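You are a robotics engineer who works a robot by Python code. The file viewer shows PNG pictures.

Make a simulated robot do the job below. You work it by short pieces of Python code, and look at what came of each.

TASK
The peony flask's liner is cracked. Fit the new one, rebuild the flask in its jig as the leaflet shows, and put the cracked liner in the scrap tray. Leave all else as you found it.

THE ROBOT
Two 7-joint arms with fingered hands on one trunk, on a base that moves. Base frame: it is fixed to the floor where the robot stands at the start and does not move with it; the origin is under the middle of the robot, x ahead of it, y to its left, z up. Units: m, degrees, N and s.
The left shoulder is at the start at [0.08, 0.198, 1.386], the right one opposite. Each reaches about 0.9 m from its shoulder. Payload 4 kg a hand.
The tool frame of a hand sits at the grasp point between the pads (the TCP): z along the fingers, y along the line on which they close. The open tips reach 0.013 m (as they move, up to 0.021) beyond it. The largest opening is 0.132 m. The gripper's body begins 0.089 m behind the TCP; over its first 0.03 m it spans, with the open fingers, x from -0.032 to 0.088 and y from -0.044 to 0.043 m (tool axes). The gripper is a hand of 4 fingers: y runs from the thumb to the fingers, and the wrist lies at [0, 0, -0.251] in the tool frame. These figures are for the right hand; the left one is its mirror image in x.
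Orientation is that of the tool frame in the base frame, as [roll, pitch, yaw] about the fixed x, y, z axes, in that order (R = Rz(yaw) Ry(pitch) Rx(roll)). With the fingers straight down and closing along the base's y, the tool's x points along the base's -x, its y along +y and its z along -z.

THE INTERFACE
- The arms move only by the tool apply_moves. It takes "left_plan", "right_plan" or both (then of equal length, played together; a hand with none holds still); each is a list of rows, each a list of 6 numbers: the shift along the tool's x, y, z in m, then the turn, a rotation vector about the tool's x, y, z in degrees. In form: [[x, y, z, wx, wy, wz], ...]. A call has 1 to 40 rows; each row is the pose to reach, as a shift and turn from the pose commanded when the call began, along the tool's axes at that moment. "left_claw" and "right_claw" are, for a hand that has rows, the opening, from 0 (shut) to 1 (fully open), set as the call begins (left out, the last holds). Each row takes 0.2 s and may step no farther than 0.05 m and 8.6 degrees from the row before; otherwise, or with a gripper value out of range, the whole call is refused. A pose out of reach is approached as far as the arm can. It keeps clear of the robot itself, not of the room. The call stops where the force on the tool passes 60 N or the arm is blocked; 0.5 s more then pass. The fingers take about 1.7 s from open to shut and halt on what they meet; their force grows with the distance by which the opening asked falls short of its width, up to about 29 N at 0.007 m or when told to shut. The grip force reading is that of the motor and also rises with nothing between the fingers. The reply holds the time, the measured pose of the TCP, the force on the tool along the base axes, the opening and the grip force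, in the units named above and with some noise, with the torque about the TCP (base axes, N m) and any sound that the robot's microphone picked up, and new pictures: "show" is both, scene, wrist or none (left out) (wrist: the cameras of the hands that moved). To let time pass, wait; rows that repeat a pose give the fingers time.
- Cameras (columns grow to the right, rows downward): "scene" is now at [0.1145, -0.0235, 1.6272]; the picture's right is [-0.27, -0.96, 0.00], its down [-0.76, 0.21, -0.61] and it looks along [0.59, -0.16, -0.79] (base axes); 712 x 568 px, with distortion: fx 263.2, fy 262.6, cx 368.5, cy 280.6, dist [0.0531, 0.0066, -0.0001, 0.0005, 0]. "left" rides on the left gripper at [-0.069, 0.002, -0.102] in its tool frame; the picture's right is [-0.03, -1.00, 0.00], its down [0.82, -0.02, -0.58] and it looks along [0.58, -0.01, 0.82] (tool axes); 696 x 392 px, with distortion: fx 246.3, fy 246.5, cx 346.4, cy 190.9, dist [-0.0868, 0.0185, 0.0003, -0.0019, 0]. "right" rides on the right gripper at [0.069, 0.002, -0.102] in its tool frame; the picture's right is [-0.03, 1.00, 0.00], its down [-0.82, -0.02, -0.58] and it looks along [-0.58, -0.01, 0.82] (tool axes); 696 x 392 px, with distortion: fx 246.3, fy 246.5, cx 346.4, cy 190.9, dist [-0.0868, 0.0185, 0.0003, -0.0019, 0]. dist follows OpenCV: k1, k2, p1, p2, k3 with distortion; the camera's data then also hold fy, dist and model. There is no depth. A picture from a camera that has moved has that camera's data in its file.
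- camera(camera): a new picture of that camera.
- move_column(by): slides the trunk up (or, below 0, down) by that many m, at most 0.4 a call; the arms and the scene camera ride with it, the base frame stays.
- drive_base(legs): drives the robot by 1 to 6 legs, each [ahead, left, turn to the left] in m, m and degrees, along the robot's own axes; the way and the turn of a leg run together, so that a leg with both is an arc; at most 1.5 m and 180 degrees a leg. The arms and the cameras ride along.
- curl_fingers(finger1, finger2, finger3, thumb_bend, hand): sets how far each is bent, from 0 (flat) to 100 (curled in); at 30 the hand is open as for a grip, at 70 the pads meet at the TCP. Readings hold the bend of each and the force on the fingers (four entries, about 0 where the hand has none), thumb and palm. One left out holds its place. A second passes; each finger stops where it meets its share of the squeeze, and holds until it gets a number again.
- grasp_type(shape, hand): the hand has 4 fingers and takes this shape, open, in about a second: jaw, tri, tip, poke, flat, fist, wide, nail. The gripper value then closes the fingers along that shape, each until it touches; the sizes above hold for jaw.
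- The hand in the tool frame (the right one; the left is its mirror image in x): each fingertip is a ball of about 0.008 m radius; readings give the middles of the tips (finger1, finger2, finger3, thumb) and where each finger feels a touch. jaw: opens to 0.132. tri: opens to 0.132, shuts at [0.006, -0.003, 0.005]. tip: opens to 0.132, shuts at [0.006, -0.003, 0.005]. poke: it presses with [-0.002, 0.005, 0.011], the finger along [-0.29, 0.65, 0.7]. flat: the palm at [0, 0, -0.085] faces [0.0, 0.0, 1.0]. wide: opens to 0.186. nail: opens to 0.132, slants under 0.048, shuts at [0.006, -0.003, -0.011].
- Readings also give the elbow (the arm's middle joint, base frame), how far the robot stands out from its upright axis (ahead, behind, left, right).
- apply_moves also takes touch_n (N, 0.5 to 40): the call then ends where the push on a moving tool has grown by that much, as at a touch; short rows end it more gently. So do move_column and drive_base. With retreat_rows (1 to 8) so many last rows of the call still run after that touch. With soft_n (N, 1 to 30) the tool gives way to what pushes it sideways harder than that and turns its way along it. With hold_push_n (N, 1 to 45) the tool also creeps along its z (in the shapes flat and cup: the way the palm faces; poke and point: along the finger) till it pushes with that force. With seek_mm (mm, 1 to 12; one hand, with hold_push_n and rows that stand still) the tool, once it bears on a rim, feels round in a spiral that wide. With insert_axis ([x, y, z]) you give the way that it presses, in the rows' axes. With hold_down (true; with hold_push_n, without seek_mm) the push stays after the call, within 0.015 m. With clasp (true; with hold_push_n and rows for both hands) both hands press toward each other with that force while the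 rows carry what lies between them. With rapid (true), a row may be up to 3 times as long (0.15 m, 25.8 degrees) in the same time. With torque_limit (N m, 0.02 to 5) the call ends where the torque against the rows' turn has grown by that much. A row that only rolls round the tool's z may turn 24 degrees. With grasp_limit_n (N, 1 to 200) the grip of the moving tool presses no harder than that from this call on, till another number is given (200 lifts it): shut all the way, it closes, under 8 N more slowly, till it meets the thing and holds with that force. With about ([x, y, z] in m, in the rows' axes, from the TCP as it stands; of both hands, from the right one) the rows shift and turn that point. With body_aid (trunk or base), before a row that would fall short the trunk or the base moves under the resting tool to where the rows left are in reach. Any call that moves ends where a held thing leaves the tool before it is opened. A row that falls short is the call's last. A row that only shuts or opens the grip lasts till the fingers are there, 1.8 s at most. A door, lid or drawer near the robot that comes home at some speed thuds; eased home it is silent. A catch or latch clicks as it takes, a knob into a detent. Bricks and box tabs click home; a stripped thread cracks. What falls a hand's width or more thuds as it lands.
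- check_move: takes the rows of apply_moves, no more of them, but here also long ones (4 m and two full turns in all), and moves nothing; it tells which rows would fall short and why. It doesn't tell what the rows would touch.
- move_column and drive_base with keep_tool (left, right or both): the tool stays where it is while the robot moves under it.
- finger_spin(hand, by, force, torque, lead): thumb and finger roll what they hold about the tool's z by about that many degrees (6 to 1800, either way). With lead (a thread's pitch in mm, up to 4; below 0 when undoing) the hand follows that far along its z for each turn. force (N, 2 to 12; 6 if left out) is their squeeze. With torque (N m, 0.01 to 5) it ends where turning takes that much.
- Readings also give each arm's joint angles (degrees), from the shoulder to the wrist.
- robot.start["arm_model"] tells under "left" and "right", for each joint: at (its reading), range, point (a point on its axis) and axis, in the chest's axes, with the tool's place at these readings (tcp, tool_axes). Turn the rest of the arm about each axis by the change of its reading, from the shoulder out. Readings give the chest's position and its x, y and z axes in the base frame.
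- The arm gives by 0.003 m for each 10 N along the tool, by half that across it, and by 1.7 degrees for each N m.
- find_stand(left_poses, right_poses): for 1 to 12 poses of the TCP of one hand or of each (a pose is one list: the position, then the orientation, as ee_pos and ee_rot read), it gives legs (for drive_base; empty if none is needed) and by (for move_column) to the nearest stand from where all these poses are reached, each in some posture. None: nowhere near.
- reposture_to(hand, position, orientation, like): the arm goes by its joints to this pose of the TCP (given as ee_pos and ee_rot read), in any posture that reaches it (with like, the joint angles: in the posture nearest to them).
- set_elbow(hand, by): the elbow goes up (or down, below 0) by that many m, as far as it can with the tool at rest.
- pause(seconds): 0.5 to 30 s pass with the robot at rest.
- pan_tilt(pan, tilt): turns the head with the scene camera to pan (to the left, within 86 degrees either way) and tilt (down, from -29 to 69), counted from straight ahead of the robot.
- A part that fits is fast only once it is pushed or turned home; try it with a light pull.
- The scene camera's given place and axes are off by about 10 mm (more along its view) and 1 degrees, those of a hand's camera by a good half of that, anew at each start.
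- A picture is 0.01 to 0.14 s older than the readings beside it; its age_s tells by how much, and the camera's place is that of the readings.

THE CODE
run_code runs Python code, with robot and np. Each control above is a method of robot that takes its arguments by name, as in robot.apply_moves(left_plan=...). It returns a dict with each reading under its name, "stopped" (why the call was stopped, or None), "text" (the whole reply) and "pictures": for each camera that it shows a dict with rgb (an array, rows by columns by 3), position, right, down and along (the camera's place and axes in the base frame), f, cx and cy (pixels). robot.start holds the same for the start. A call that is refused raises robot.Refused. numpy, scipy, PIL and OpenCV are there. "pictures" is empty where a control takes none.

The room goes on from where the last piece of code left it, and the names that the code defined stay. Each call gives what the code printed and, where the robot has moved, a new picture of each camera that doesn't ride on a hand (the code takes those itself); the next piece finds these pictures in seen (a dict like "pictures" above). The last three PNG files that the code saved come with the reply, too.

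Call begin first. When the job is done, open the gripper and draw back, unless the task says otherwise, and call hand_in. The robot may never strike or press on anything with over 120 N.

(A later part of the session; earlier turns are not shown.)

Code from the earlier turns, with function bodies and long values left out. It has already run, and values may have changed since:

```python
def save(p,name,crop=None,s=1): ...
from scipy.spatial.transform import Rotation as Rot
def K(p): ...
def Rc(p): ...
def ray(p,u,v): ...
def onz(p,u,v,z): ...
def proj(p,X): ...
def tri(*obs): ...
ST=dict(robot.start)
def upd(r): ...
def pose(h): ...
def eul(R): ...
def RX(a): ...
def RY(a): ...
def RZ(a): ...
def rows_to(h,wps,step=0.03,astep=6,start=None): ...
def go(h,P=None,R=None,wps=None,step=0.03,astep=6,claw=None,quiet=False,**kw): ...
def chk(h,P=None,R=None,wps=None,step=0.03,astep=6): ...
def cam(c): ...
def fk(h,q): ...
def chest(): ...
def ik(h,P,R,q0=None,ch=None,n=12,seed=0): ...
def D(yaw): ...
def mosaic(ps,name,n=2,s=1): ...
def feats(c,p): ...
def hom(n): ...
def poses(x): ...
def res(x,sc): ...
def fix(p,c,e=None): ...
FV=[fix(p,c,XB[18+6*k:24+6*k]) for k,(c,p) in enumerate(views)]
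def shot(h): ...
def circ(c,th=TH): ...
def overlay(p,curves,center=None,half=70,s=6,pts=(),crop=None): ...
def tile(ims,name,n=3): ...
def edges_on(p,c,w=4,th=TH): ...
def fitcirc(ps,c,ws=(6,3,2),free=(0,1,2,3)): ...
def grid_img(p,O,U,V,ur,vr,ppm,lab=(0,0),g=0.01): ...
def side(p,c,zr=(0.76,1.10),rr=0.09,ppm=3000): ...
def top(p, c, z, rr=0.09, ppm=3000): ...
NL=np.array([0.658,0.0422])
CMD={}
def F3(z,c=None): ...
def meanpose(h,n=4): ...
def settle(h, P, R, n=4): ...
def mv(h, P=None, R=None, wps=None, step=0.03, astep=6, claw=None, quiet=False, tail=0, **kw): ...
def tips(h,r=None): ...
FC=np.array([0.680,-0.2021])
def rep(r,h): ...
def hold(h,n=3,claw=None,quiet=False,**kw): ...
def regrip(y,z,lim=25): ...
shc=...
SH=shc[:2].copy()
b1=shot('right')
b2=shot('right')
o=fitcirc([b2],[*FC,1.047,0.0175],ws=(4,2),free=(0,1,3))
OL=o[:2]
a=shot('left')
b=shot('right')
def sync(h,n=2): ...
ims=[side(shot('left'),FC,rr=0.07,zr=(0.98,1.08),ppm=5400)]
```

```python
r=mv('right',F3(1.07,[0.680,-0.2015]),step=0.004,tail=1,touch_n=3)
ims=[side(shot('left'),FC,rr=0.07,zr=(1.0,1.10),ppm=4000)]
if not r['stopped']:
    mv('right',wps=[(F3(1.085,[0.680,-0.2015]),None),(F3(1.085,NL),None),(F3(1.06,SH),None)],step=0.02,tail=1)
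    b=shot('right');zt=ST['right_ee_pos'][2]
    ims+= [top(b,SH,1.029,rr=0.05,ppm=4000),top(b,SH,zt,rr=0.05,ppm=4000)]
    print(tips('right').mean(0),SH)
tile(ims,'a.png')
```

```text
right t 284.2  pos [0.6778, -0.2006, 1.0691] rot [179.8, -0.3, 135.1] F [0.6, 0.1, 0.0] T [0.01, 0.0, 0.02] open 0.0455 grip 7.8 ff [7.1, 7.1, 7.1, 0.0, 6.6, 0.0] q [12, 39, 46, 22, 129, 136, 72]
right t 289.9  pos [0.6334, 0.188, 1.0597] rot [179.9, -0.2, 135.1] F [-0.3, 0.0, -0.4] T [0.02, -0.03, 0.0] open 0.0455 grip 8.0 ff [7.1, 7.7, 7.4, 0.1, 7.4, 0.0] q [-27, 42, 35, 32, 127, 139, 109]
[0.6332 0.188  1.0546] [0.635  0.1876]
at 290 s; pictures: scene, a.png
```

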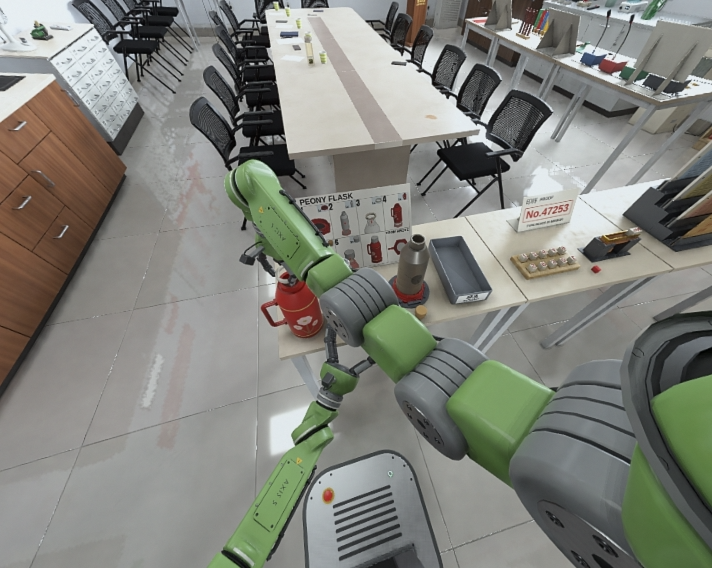

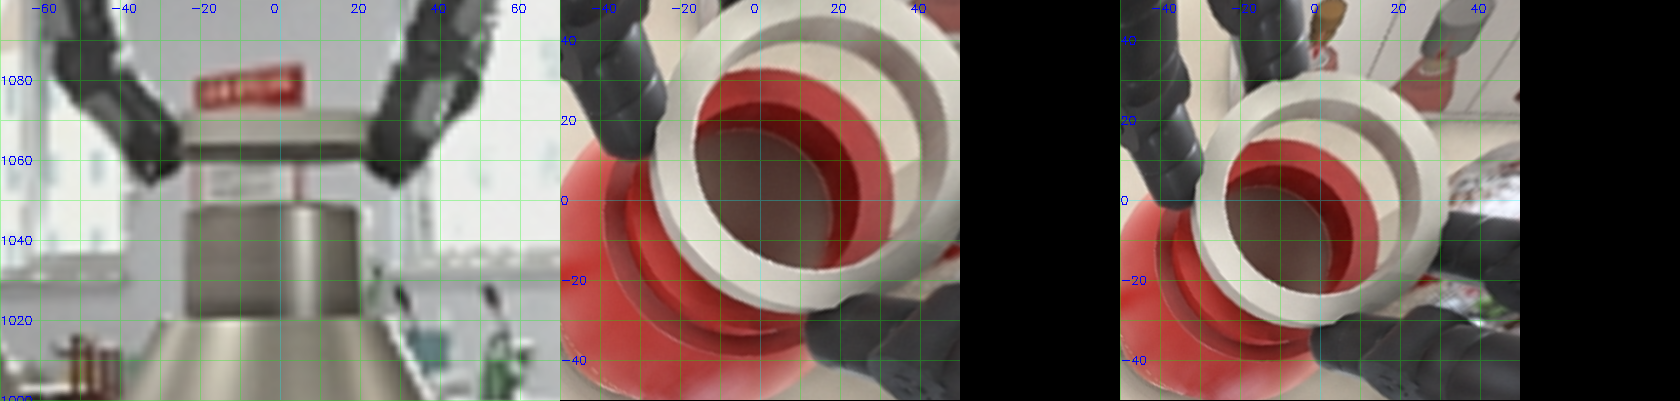

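```python
r=mv('right',F3(1.034,SH+[0.001,0]),step=0.0015,touch_n=1.8)
print(tips('right').mean(0))
RINGZ=ST['right_ee_pos'][2]
if r['stopped']:
    hold('right',6,claw=0.55)
    mv('right',F3(1.085,SH),step=0.01)
    b=shot('right')
    tile([top(b,SH,1.037,rr=0.05,ppm=5000)],'a.png')
```

```text
!! ["stopped in row 14 (right hand): the force on the tool changed by as much as was asked; the commanded pose now lies on the row's line, as far along as the tool got"]
right t 293.2 STOP pos [0.6336, 0.1875, 1.0423] rot [179.9, -0.2, 135.1] F [0.6, 0.3, 0.5] T [-0.01, 0.0, 0.02] open 0.0455 grip 7.7 ff [7.4, 7.7, 8.5, 0.0, 7.4, 0.1] q [-27, 41, 32, 33, 129, 136, 111]
[0.6339 0.1877 1.0373]
right t 295.6  pos [0.6334, 0.1874, 1.0423] rot [179.9, -0.2, 135.1] F [-0.01, 0.05, 0.01] T [0.02, 0.03, -0.02] open 0.0717 grip 0.1 ff [0.0, 0.0, 0.0, 0.1, 0.0, 0.1] q [-27, 41, 32, 33, 129, 136, 111]
   touch None
right t 297.1  pos [0.6347, 0.1873, 1.0855] rot [179.8, -0.2, 135.1] F [0.4, 0.0, 0.3] T [0.01, 0.03, -0.03] open 0.0717 grip 0.1 ff [0.0, 0.0, 0.0, 0.0, 0.1, 0.0] q [-27, 43, 38, 30, 124, 143, 106]
at 297 s; pictures: scene, a.png
```

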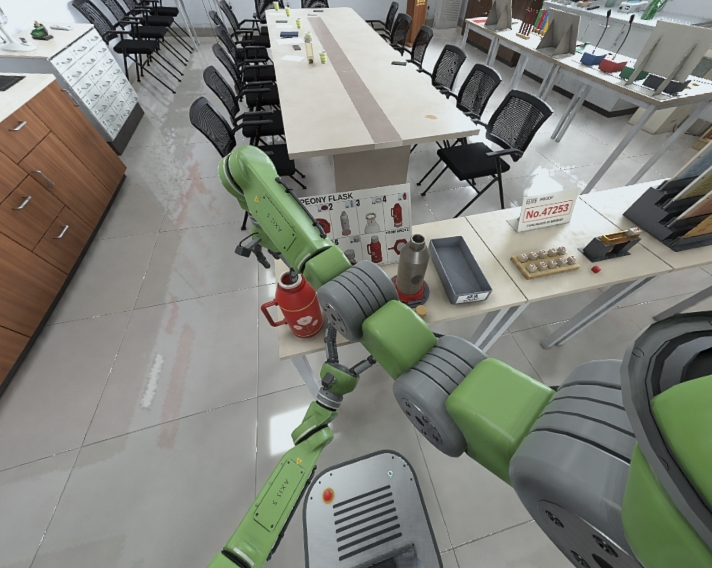

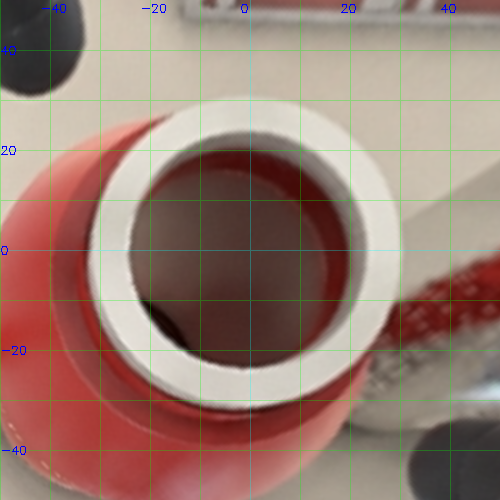

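```python
for yw in (0,180):
    Rs=RY(-90)@D(yw)
    print(yw,ik('right',F3(0.93)-[0.008,0,0],Rs,n=10)[:5])
    print('   ',ik('right',[0.56,-0.2,0.95],Rs,n=10)[:5])
    print('   tray',ik('right',[0.716,-0.411,0.84],D(yw-5),n=8,ch=(np.array([0.10,-0.10,1.32]),np.eye(3)))[:4])
wp=[(F3(1.11,NL),D(0)),([0.62,-0.2,1.13],D(90)),([0.60,-0.2,1.12],D(180))]
chk('right',wps=wp+[([0.58,-0.2,1.08],RY(-45)@D(180)),([0.55,-0.2,1.0],RY(-90)@D(180))],astep=8.5,step=0.04)
```

```text
0 [(np.float64(0.0), array([ 22.,  -2.,  11.,  65., -62.,  32., -47.])), (np.float64(0.0), array([ 22.,  -2.,  11.,  65., -62.,  32., -47.])), (np.float64(0.0), array([ 22.,  -2.,  11.,  65., -62.,  32., -47.])), (np.float64(0.0), array([ 22.,  -2.,  11.,  65., -62.,  32., -47.])), (np.float64(0.0), array([ 22.,  -2.,  11.,  65., -62.,  32., -47.]))]
    [(np.float64(0.001), array([ 32., -25.,  18.,  83., -79.,  40., -35.])), (np.float64(0.001), array([ 32., -25.,  18.,  83., -79.,  40., -35.])), (np.float64(0.001), array([ 32., -25.,  18.,  83., -79.,  40., -35.])), (np.float64(0.001), array([ 32., -25.,  18.,  83., -79.,  40., -35.])), (np.float64(3.046), array([  33.,  -10.,  -12.,  108.,   99.,  -40., -170.]))]
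   tray [(np.float64(0.0), array([ 12.,  33.,  16.,  46., 141., 117.,  44.])), (np.float64(0.0), array([  12.,   29.,   33.,   29.,   36., -110.,  -61.])), (np.float64(19.316), array([  24.,   13.,   53.,    4., -162.,   65.,   36.])), (np.float64(45.572), array([-105.,  122.,   93.,  126.,   65.,   38.,  -59.]))]
180 [(np.float64(0.001), array([ 22., -15.,  47.,  32., -52.,  39., 117.])), (np.float64(0.001), array([ 22.,   3.,  -0.,  72., 132., -31., -29.])), (np.float64(4.986), array([  19.,    5.,  -12.,   93., -110.,   19., -170.])), (np.float64(4.986), array([  19.,    5.,  -12.,   93., -110.,   19., -170.])), (np.float64(4.986), array([  19.,    5.,  -12.,   93., -110.,   19., -170.]))]
    [(np.float64(0.001), array([ 32., -43.,  61.,  47., -68.,  46., 127.])), (np.float64(0.001), array([ 32., -18.,   4.,  92., 119., -39., -12.])), (np.float64(5.146), array([  25.,  -12.,  -12.,  113., -113.,   26., -170.])), (np.float64(5.146), array([  25.,  -12.,  -12.,  113., -113.,   26., -170.])), (np.float64(5.146), array([  25.,  -12.,  -12.,  113., -113.,   26., -170.]))]
   tray [(np.float64(0.001), array([  12.,   28.,   35.,   26.,  145.,  109., -132.])), (np.float64(19.314), array([  24.,   13.,   53.,    4., -162.,   65., -144.])), (np.float64(19.314), array([  24.,   13.,   53.,    4., -162.,   65., -144.])), (np.float64(19.314), array([  24.,   13.,   53.,    4., -162.,   65., -144.]))]
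right hand would fall short: row 23, 24, 25, 26, 27, 28, 29, 30, 31, 32, 33, 34, 35, 36, 37, 38, 39, 40 (row 23: joint 6, 7 at its end (1 is at the shoulder); short by 0.001 m and 50.0 degrees; another posture of the arm reaches the last pose; with body_aid the robot looks for a place from which the rows are in reach)
right fingertips at the last pose, as now bent (base frame): [[0.555, -0.244, 1.02], [0.555, -0.244, 0.984], [0.555, -0.156, 0.984], [0.555, -0.156, 1.02]]
at 297 s; pictures: scene
```

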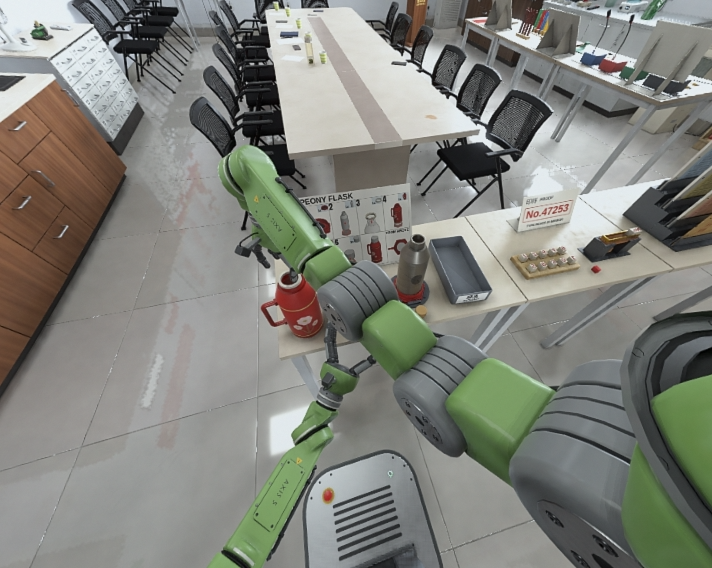

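```python
def SD(head,pitch): return RZ(head)@RY(-pitch)@D(180)   # pitch 90 = level, camera on top
def trace(h,wps,q=None,start=None,ch=None,step=0.04,astep=12):
    q=np.array(ST[h+'_joint angles']) if q is None else q
    p0,R0_=start or pose(h)
    for P,R in wps:
        rows=rows_to(h,[(P,R)],step,astep,start=(p0,R0_));worst=0
        for r in rows:
            e,q=ik(h,p0+R0_@np.array(r[:3]),R0_@Rot.from_rotvec(np.radians(r[3:])).as_matrix(),q0=q,ch=ch)[0];worst=max(worst,e)
        p0=p0 if P is None else np.array(P);R0_=R0_ if R is None else R
        print(p0,worst,q)
    return q
wpA=[(F3(1.11,NL),D(-10)),([0.66,-0.2,1.11],D(40)),([0.58,-0.34,1.08],D(90)),([0.57,-0.35,0.98],D(170))]
wpB=[([0.57,-0.34,0.98],SD(10,40)),([0.57,-0.31,0.97],SD(20,70)),([0.575,-0.24,0.93],SD(20,90)),([0.673,-0.204,0.93],SD(20,90))]
trace('right',wpA+wpB)
c=chk('right',wps=wpA,astep=8)
```

```text
[0.658  0.0422 1.11  ] 0 [-12.  35.  58.  17. 124. 143.  56.]
[ 0.66 -0.2   1.11] 0 [ 13.  38.  64.   4. 131. 133. -12.]
[ 0.58 -0.34  1.08] 0 [ 29.  26.  73.   4. 133. 130. -76.]
[ 0.57 -0.35  0.98] 0 [  31.   21.   67.    4.  143.  113. -148.]
[ 0.57 -0.34  0.98] 4.35 [  39.   24.  -12.  110.  162.  119. -170.]
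[ 0.57 -0.31  0.97] 19.057 [  36.   19.  -12.  124.  162.  123. -170.]
[ 0.575 -0.24   0.93 ] 0.001 [ 47.  15. -24.  83. 120. -81.   6.]
[ 0.673 -0.204  0.93 ] 0 [ 33.  25. -23.  69. 121. -65.  -5.]
right hand would fall short: row 28, 29, 30, 31, 32 (row 28: joint 6, 7 at its end (1 is at the shoulder); short by 0.001 m and 32.0 degrees; another posture of the arm reaches the last pose; with body_aid the robot looks for a place from which the rows are in reach)
right fingertips at the last pose, as now bent (base frame): [[0.58, -0.397, 0.978], [0.545, -0.391, 0.978], [0.56, -0.304, 0.978], [0.596, -0.31, 0.978]]
at 297 s; pictures: scene
```

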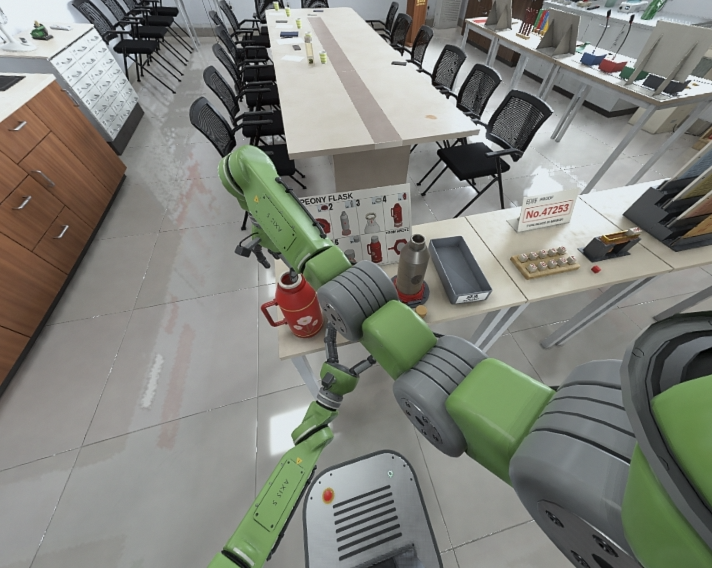

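```python
st=(np.array([0.52,-0.36,1.06]),SD(15,70))
sol=ik('right',*st,n=12);print(sol[:6])
qs=[q for e,q in sol if e<0.05 and q[5]<0][0]
wp=[([0.55,-0.27,0.96],SD(15,90)),([0.575,-0.23,0.93],SD(15,90)),([0.673,-0.204,0.93],None),([0.673,-0.204,1.0],None),([0.62,-0.33,1.02],SD(10,80)),([0.61,-0.35,1.02],SD(5,40)),([0.60,-0.34,1.0],SD(-5,0))]
q=trace('right',wp,q=qs,start=st,astep=8)
ch=(np.array([0.10,-0.06,1.33]),np.eye(3))
q=trace('right',[([0.716,-0.411,0.95],None),([0.716,-0.411,0.835],None)],q=q,start=(np.array([0.60+0.065,-0.34-0.182,0.953]),SD(-5,0)),ch=ch)
```

```text
[(np.float64(0.001), array([  62.,  -13.,   47.,   72.,   98., -101.,   50.])), (np.float64(0.001), array([  62.,  -13.,   47.,   72.,   98., -101.,   50.])), (np.float64(5.081), array([  57.,   14.,  -12.,  118., -151.,   99., -170.])), (np.float64(5.081), array([  57.,   14.,  -12.,  118., -151.,   99., -170.])), (np.float64(5.081), array([  57.,   14.,  -12.,  118., -151.,   99., -170.])), (np.float64(5.081), array([  57.,   14.,  -12.,  118., -151.,   99., -170.]))]
[ 0.55 -0.27  0.96] 0 [ 53. -14.  27.  63. 118. -81.   9.]
[ 0.575 -0.23   0.93 ] 0 [ 44. -12.  24.  60. 120. -72.  -1.]
[ 0.673 -0.204  0.93 ] 0 [ 31.   2.  19.  49. 124. -57. -12.]
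[ 0.673 -0.204  1.   ] 0 [ 31.  -8.  31.  60. 111. -54.   4.]
[ 0.62 -0.33  1.02] 0 [ 48.  -9.  41.  60.  96. -69.  27.]
[ 0.61 -0.35  1.02] 0 [ 40.  -5.  61.  53.  56. -95.  76.]
[ 0.6  -0.34  1.  ] 0 [  28.   28.   52.   20.   43. -124.  110.]
[ 0.716 -0.411  0.95 ] 0 [  16.   29.   51.   18.   42. -122.  121.]
[ 0.716 -0.411  0.835] 0 [  16.   34.   31.   20.   32. -102.  111.]
at 297 s; pictures: none, as the robot has not moved
```

```python
wp=[(F3(1.11,NL),D(-10)),([0.66,-0.2,1.11],D(20)),([0.52,-0.42,1.12],D(45))]
c=chk('right',wps=wp)
if 'every row' in c['text']:
    mv('right',wps=wp,claw=0.3)
    tgt=(np.array([0.50,-0.42,1.12]),SD(0,60))
    sol=[q for e,q in ik('right',*tgt,n=14) if e<0.05];print(sol)
    qt=[q for q in sol if q[5]<0][0];qa=np.array(ST['right_joint angles']);c_,Rch=chest()
    for s in np.linspace(0,1,9):
        P,R,pts=fk('right',qa+(qt-qa)*s);print(round(s,2),c_+Rch@P,'wrist',c_+Rch@pts[5])
```

```text
every row is in reach
right fingertips at the last pose, as now bent (base frame): [[0.476, -0.401, 1.118], [0.502, -0.376, 1.118], [0.564, -0.438, 1.118], [0.539, -0.463, 1.119]]
right t 302.3  pos [0.5183, -0.4231, 1.1232] rot [-179.8, -0.1, -135.2] F [-0.5, 0.3, 0.8] T [0.0, -0.06, -0.01] open 0.0409 grip 0.1 ff [0.0, 0.0, 0.1, 0.1, 0.1, 0.0] q [40, 27, 74, 12, 121, 147, -54]
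[array([  63.,  -20.,   71.,   67.,   82., -100.,   67.]), array([  63.,  -20.,   71.,   67.,   82., -100.,   67.])]
0.0 [ 0.5159 -0.4215  1.1259] wrist [ 0.5149 -0.4204  1.3772]
0.12 [ 0.4688 -0.5604  1.1406] wrist [ 0.4898 -0.4331  1.3563]
0.25 [ 0.4423 -0.6598  1.2121] wrist [ 0.4625 -0.4424  1.3364]
0.38 [ 0.446  -0.6986  1.3052] wrist [ 0.4337 -0.4479  1.3179]
0.5 [ 0.479  -0.6767  1.3779] wrist [ 0.4038 -0.4497  1.3009]
0.62 [ 0.5267 -0.6127  1.3968] wrist [ 0.3732 -0.4476  1.2857]
0.75 [ 0.5634 -0.5339  1.3496] wrist [ 0.3426 -0.4419  1.2726]
0.88 [ 0.5612 -0.465   1.2493] wrist [ 0.3123 -0.4325  1.2617]
1.0 [ 0.5017 -0.4198  1.1296] wrist [ 0.283  -0.4197  1.2532]
at 302 s; pictures: scene
```

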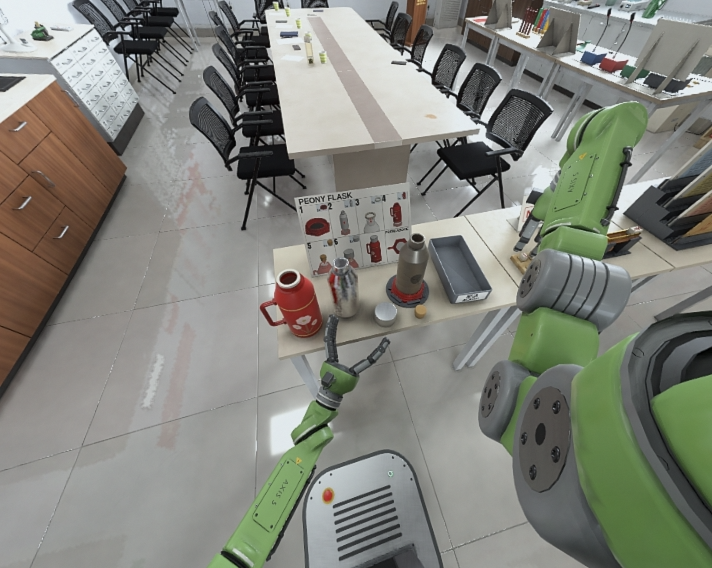

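```python
try:
    r=upd(robot.reposture_to(hand='right',position=[0.50,-0.42,1.12],orientation=[float(x) for x in eul(SD(0,60))],like=[float(x) for x in qt]))
    rep(r,'right'); CMD['right']=(np.array([0.50,-0.42,1.12]),SD(0,60))
    T1=shot('right');save(T1,'a.png',s=2)
except robot.Refused as e: print('refused',e)
```

```text
right t 308.5  pos [0.4992, -0.4192, 1.1198] rot [-179.8, -60.0, -0.1] F [1.0, 0.1, -0.7] T [0.04, 0.03, 0.02] open 0.0402 grip 0.1 ff [0.1, 0.0, 0.1, 0.0, 0.0, 0.0] q [63, -22, 74, 64, 82, -99, 66]
at 308 s; pictures: scene, a.png
```

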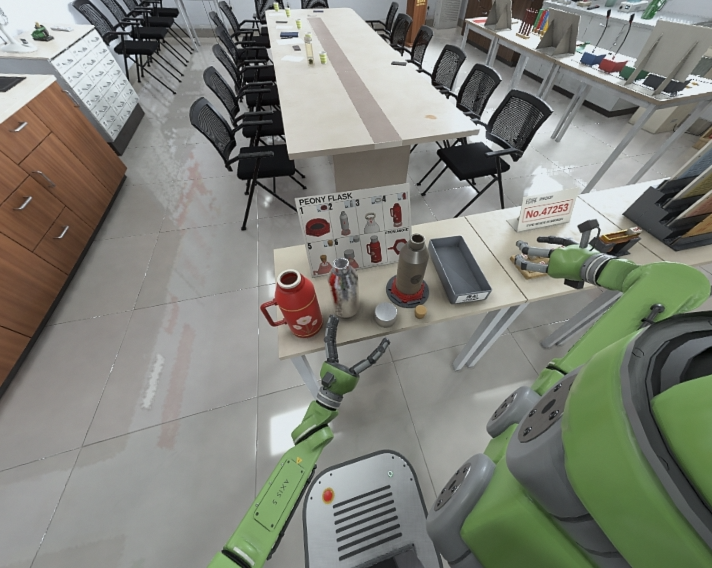

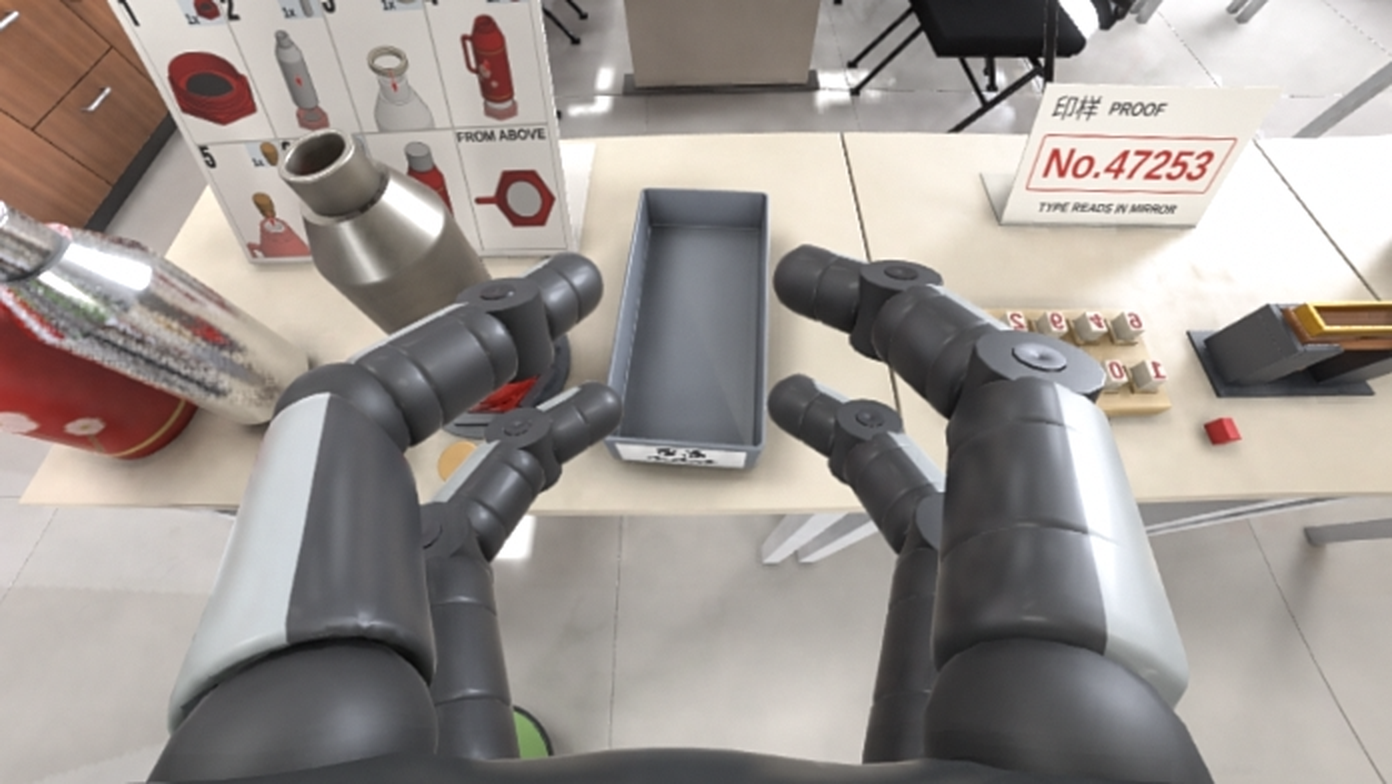

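```python
def trayv(p,z): return grid_img(p,np.array([0.716,-0.411,z]),RZ(-5)@np.array([0,-1.,0]),RZ(-5)@np.array([1.,0,0]),(-0.09,0.09),(-0.17,0.17),2800)
tile([trayv(T1,0.84),trayv(FV[2],0.84),trayv(FV[3],0.84)],'a.png')
wp=[([0.54,-0.30,1.0],SD(15,80)),([0.565,-0.233,0.93],SD(15,90))]
c=chk('right',wps=wp,step=0.02,astep=4)
if 'every row' in c['text']:
    mv('right',wps=wp,step=0.02,astep=4,claw=1.0)
    mosaic([shot('left'),shot('right')],'b.png',n=1,s=2)
```

```text
every row is in reach
right fingertips at the last pose, as now bent (base frame): [[0.578, -0.259, 0.948], [0.579, -0.26, 0.912], [0.564, -0.207, 0.912], [0.564, -0.206, 0.948]]
right t 311.9  pos [0.566, -0.2338, 0.9312] rot [-151.9, -89.7, -13.0] F [0.4, -0.3, -0.2] T [0.02, 0.0, -0.01] open 0.1317 grip 0.0 ff [0.0, 0.0, 0.0, 0.1, 0.1, 0.0] q [46, -18, 35, 54, 121, -74, -1]
at 312 s; pictures: scene, a.png, b.png
```

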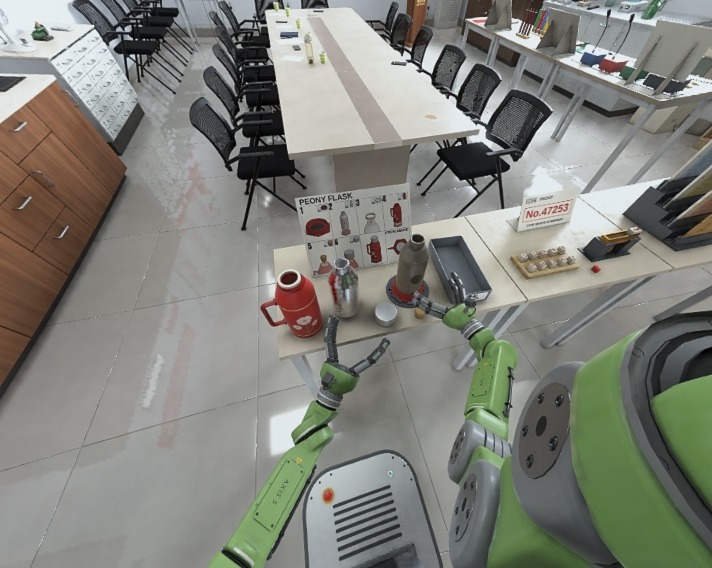

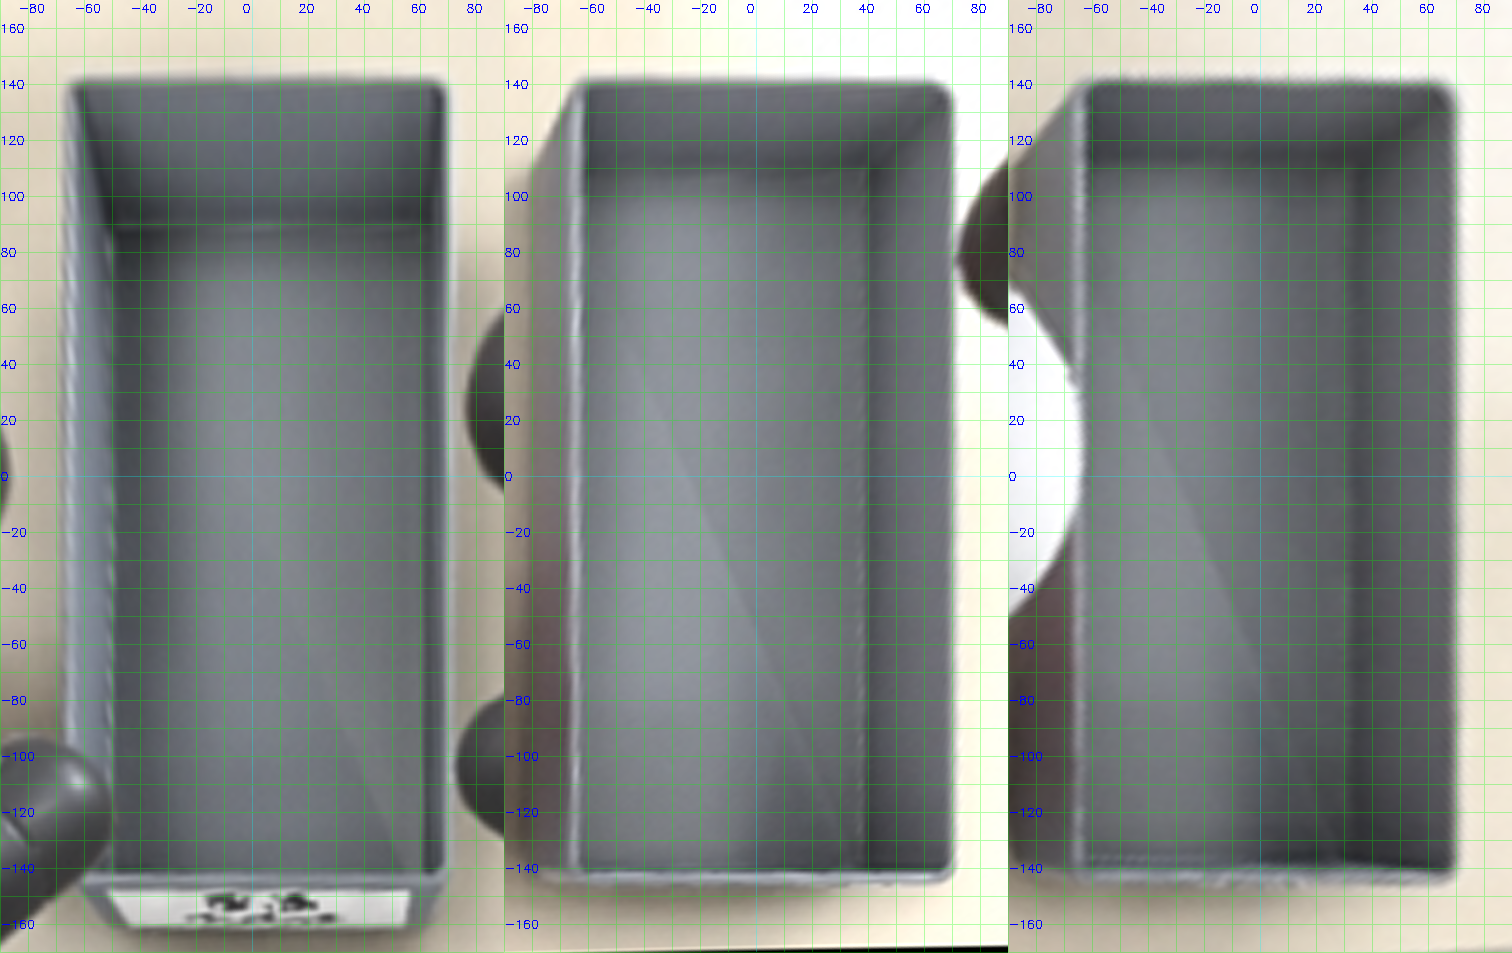

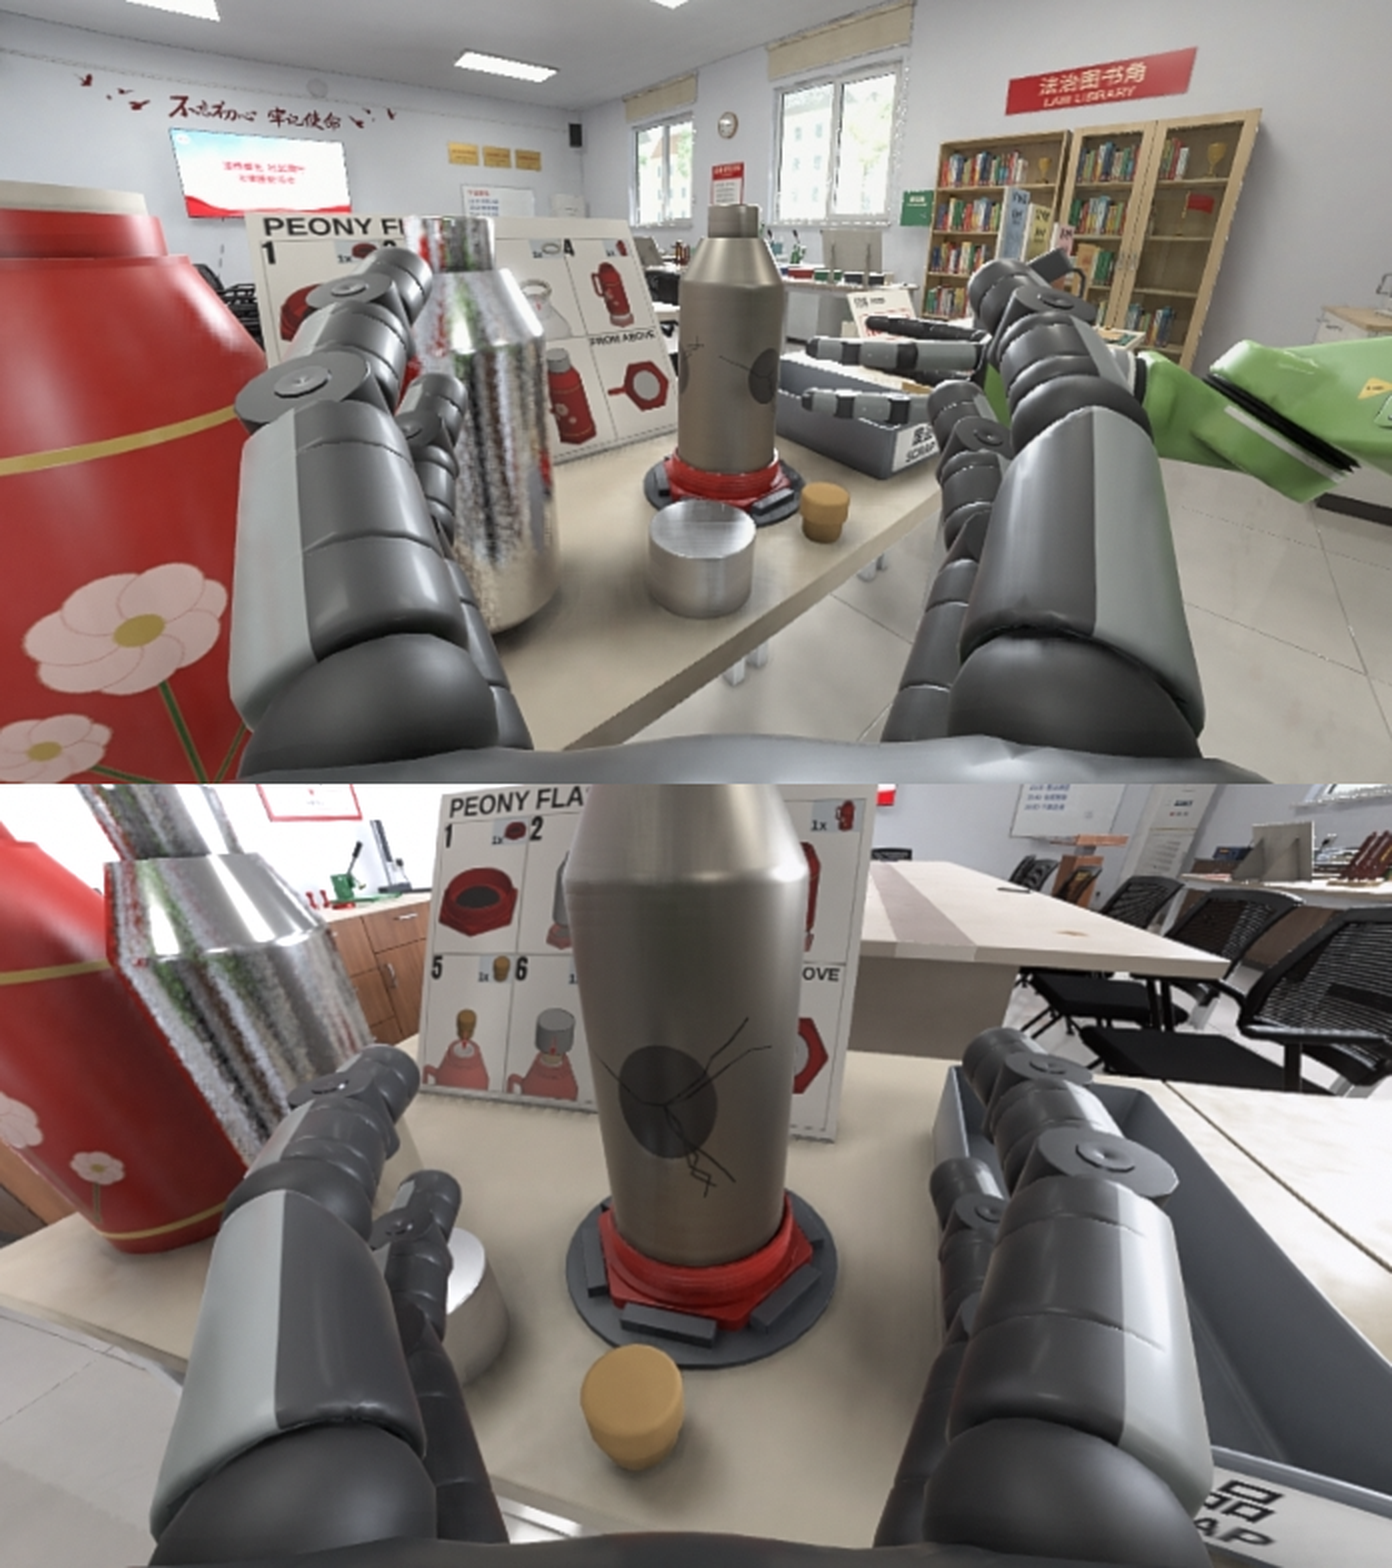

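```python
TC=np.array([0.7148,-0.4129])
hd=RZ(15)@np.array([1.,0,0])
G=F3(0.921)-0.007*hd
mv('right',G-0.06*hd,step=0.02)
r=mv('right',G,step=0.005,touch_n=3)
if not r['stopped']:
    hold('right',8,claw=0,grasp_limit_n=13)
    print(tips('right'),tips('right').mean(0))
    ims=[side(shot('left'),FC,rr=0.12,zr=(0.76,1.14),ppm=2200)]
    r=mv('right',G+[0,0,0.012],step=0.002,tail=3,touch_n=8)
    ims.append(side(shot('left'),FC,rr=0.12,zr=(0.76,1.14),ppm=2200))
    if not r['stopped']:
        r=mv('right',G+[0,0,0.06],step=0.004,tail=3,touch_n=5)
        ims.append(side(shot('left'),FC,rr=0.12,zr=(0.76,1.14),ppm=2200))
    tile(ims,'a.png')
```

```text
right t 313.4  pos [0.6161, -0.2213, 0.9213] rot [-153.7, -89.7, -11.2] F [0.1, -0.1, -0.2] T [0.0, -0.02, 0.01] open 0.1317 grip 0.1 ff [0.0, 0.1, 0.1, 0.1, 0.1, 0.1] q [38, -10, 30, 48, 123, -66, -8]
right t 316.2  pos [0.6744, -0.2041, 0.9207] rot [-15.9, -89.9, -149.2] F [-0.5, 0.4, 0.8] T [-0.03, 0.02, -0.01] open 0.1317 grip 0.0 ff [0.0, 0.0, 0.0, 0.1, 0.1, 0.1] q [31, 0, 25, 42, 127, -59, -15]
right t 319.8  pos [0.6742, -0.2041, 0.9209] rot [-6.3, -89.9, -158.7] F [0.1, -0.24, 0.16] T [-0.02, -0.03, -0.01] open 0.0851 grip 13.4 ff [11.8, 11.8, 12.4, 0.1, 10.8, 0.1] q [31, 0, 25, 42, 127, -59, -15]
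   touch [[0.018, 0.045, 0.0041], [-0.0187, 0.0447, 0.0046], [-0.0178, -0.0471, 0.0045], [0.0176, -0.0471, 0.0047]]
[[ 0.6925 -0.2512  0.9386]
 [ 0.6924 -0.2503  0.9023]
 [ 0.6651 -0.1528  0.903 ]
 [ 0.6656 -0.1526  0.9392]] [ 0.6789 -0.2017  0.9208]
right t 322.0  pos [0.6739, -0.2048, 0.9322] rot [-32.2, -89.9, -132.8] F [-0.08, -0.02, -3.59] T [0.0, 0.02, 0.01] open 0.0851 grip 13.2 ff [11.7, 11.7, 12.5, 0.0, 11.0, 0.1] q [31, -2, 27, 44, 124, -58, -12]
right t 325.4  pos [0.6737, -0.2041, 0.98] rot [-37.5, -90.0, -127.3] F [-0.08, 0.14, -3.35] T [-0.02, 0.04, 0.03] open 0.0851 grip 12.9 ff [11.7, 11.7, 12.6, 0.0, 10.9, 0.0] q [31, -10, 36, 51, 116, -55, -2]
at 325 s; pictures: scene, a.png
```

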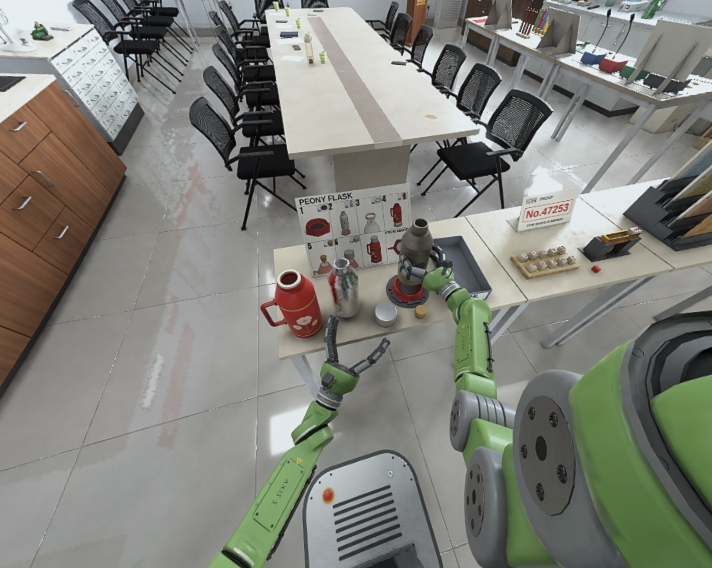

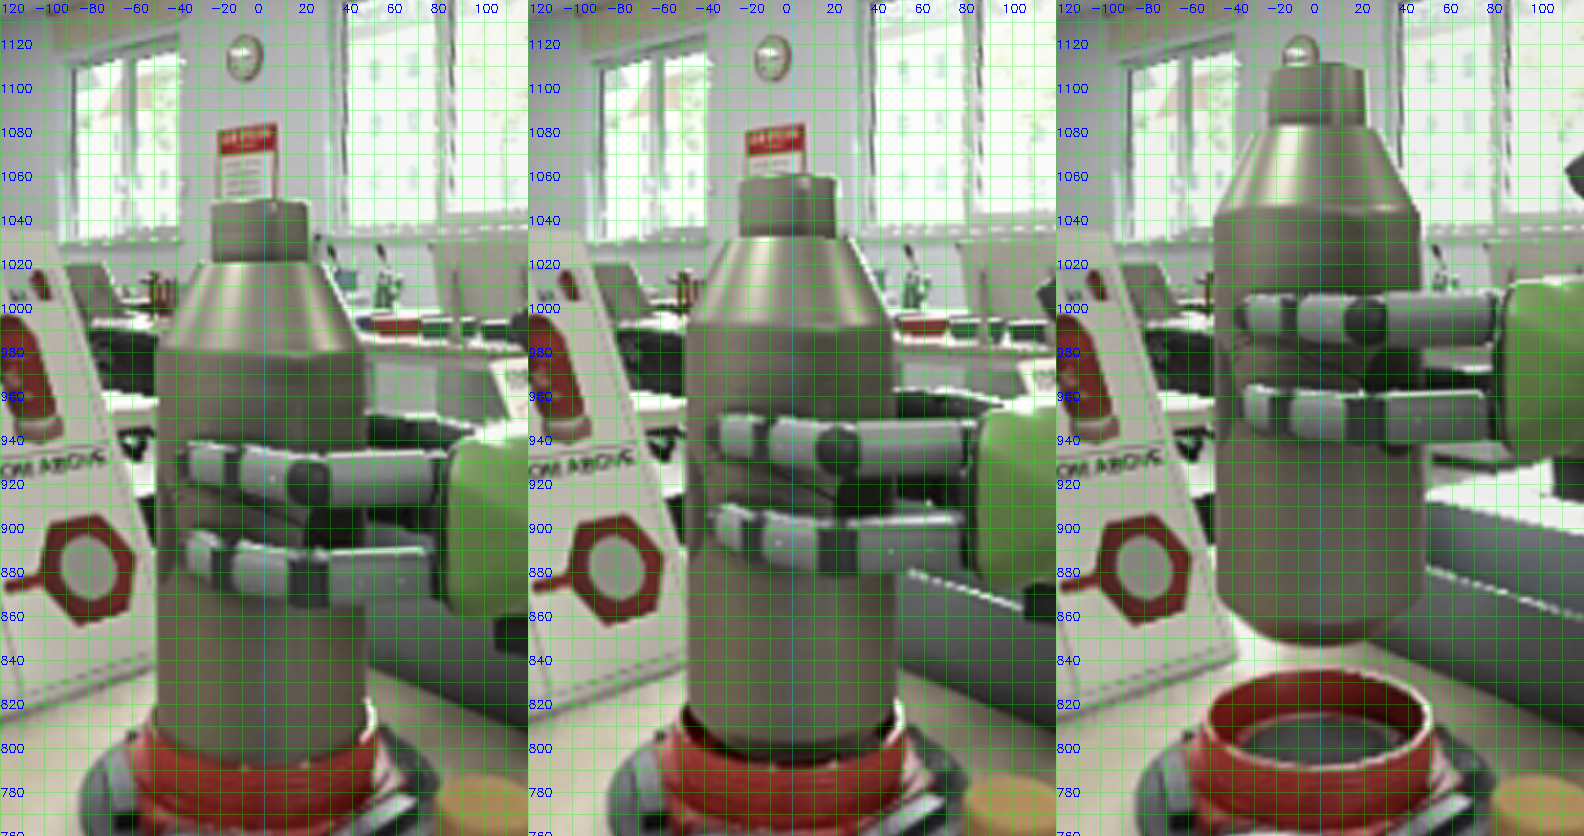

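```python
wp=[([0.66,-0.24,1.0],None),([0.62,-0.33,1.02],SD(10,80)),([0.61,-0.35,1.02],SD(5,40)),([0.60,-0.32,1.0],SD(-5,0))]
c=chk('right',wps=wp,step=0.015,astep=3.5)
if 'every row' in c['text']:
    r=mv('right',wps=wp,step=0.015,astep=3.5,tail=2)
    if not r['stopped']:
        r=upd(robot.drive_base(legs=[[0.07,-0.18,0]]));print(r['stopped'],r['robot x, y, heading'])
        r=upd(robot.move_column(by=-0.045));print(r['stopped'],r['chest position']);rep(r,'right');rep(r,'left')
        mosaic([shot('left'),shot('right')],'b.png',n=1,s=2)
```

```text
every row is in reach
right fingertips at the last pose, as now bent (base frame): [[0.613, -0.371, 0.996], [0.577, -0.368, 0.996], [0.586, -0.266, 0.996], [0.622, -0.269, 0.996]]
right t 332.9  pos [0.5996, -0.3206, 1.0005] rot [180.0, 0.3, -5.0] F [-0.19, 0.05, -3.63] T [0.0, 0.0, -0.01] open 0.0852 grip 13.1 ff [11.5, 11.6, 12.4, 0.0, 10.6, 0.0] q [26, 23, 62, 12, 41, -121, 110]
None [0.1014, -0.0642, 0.3]
None [0.1016, -0.0655, 1.3339]
right t 336.3  pos [0.6717, -0.5019, 0.9561] rot [180.0, 0.2, -4.7] F [0.5, -0.3, -2.9] T [-0.01, 0.04, -0.02] open 0.0852 grip 13.0 ff [11.5, 11.6, 12.5, 0.0, 10.6, 0.1] q [26, 23, 62, 12, 41, -121, 110]
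left t 336.3  pos [0.52, -0.1449, 0.9459] rot [0.1, 70.1, -39.7] F [0.2, 0.3, -1.3] T [0.0, 0.0, 0.0] open 0.1318 grip 0.0 ff [0.0, 0.1, 0.0, 0.1, 0.1, 0.0] q [-39, -8, -19, 96, -15, 48, 80]
at 336 s; pictures: scene, b.png
```

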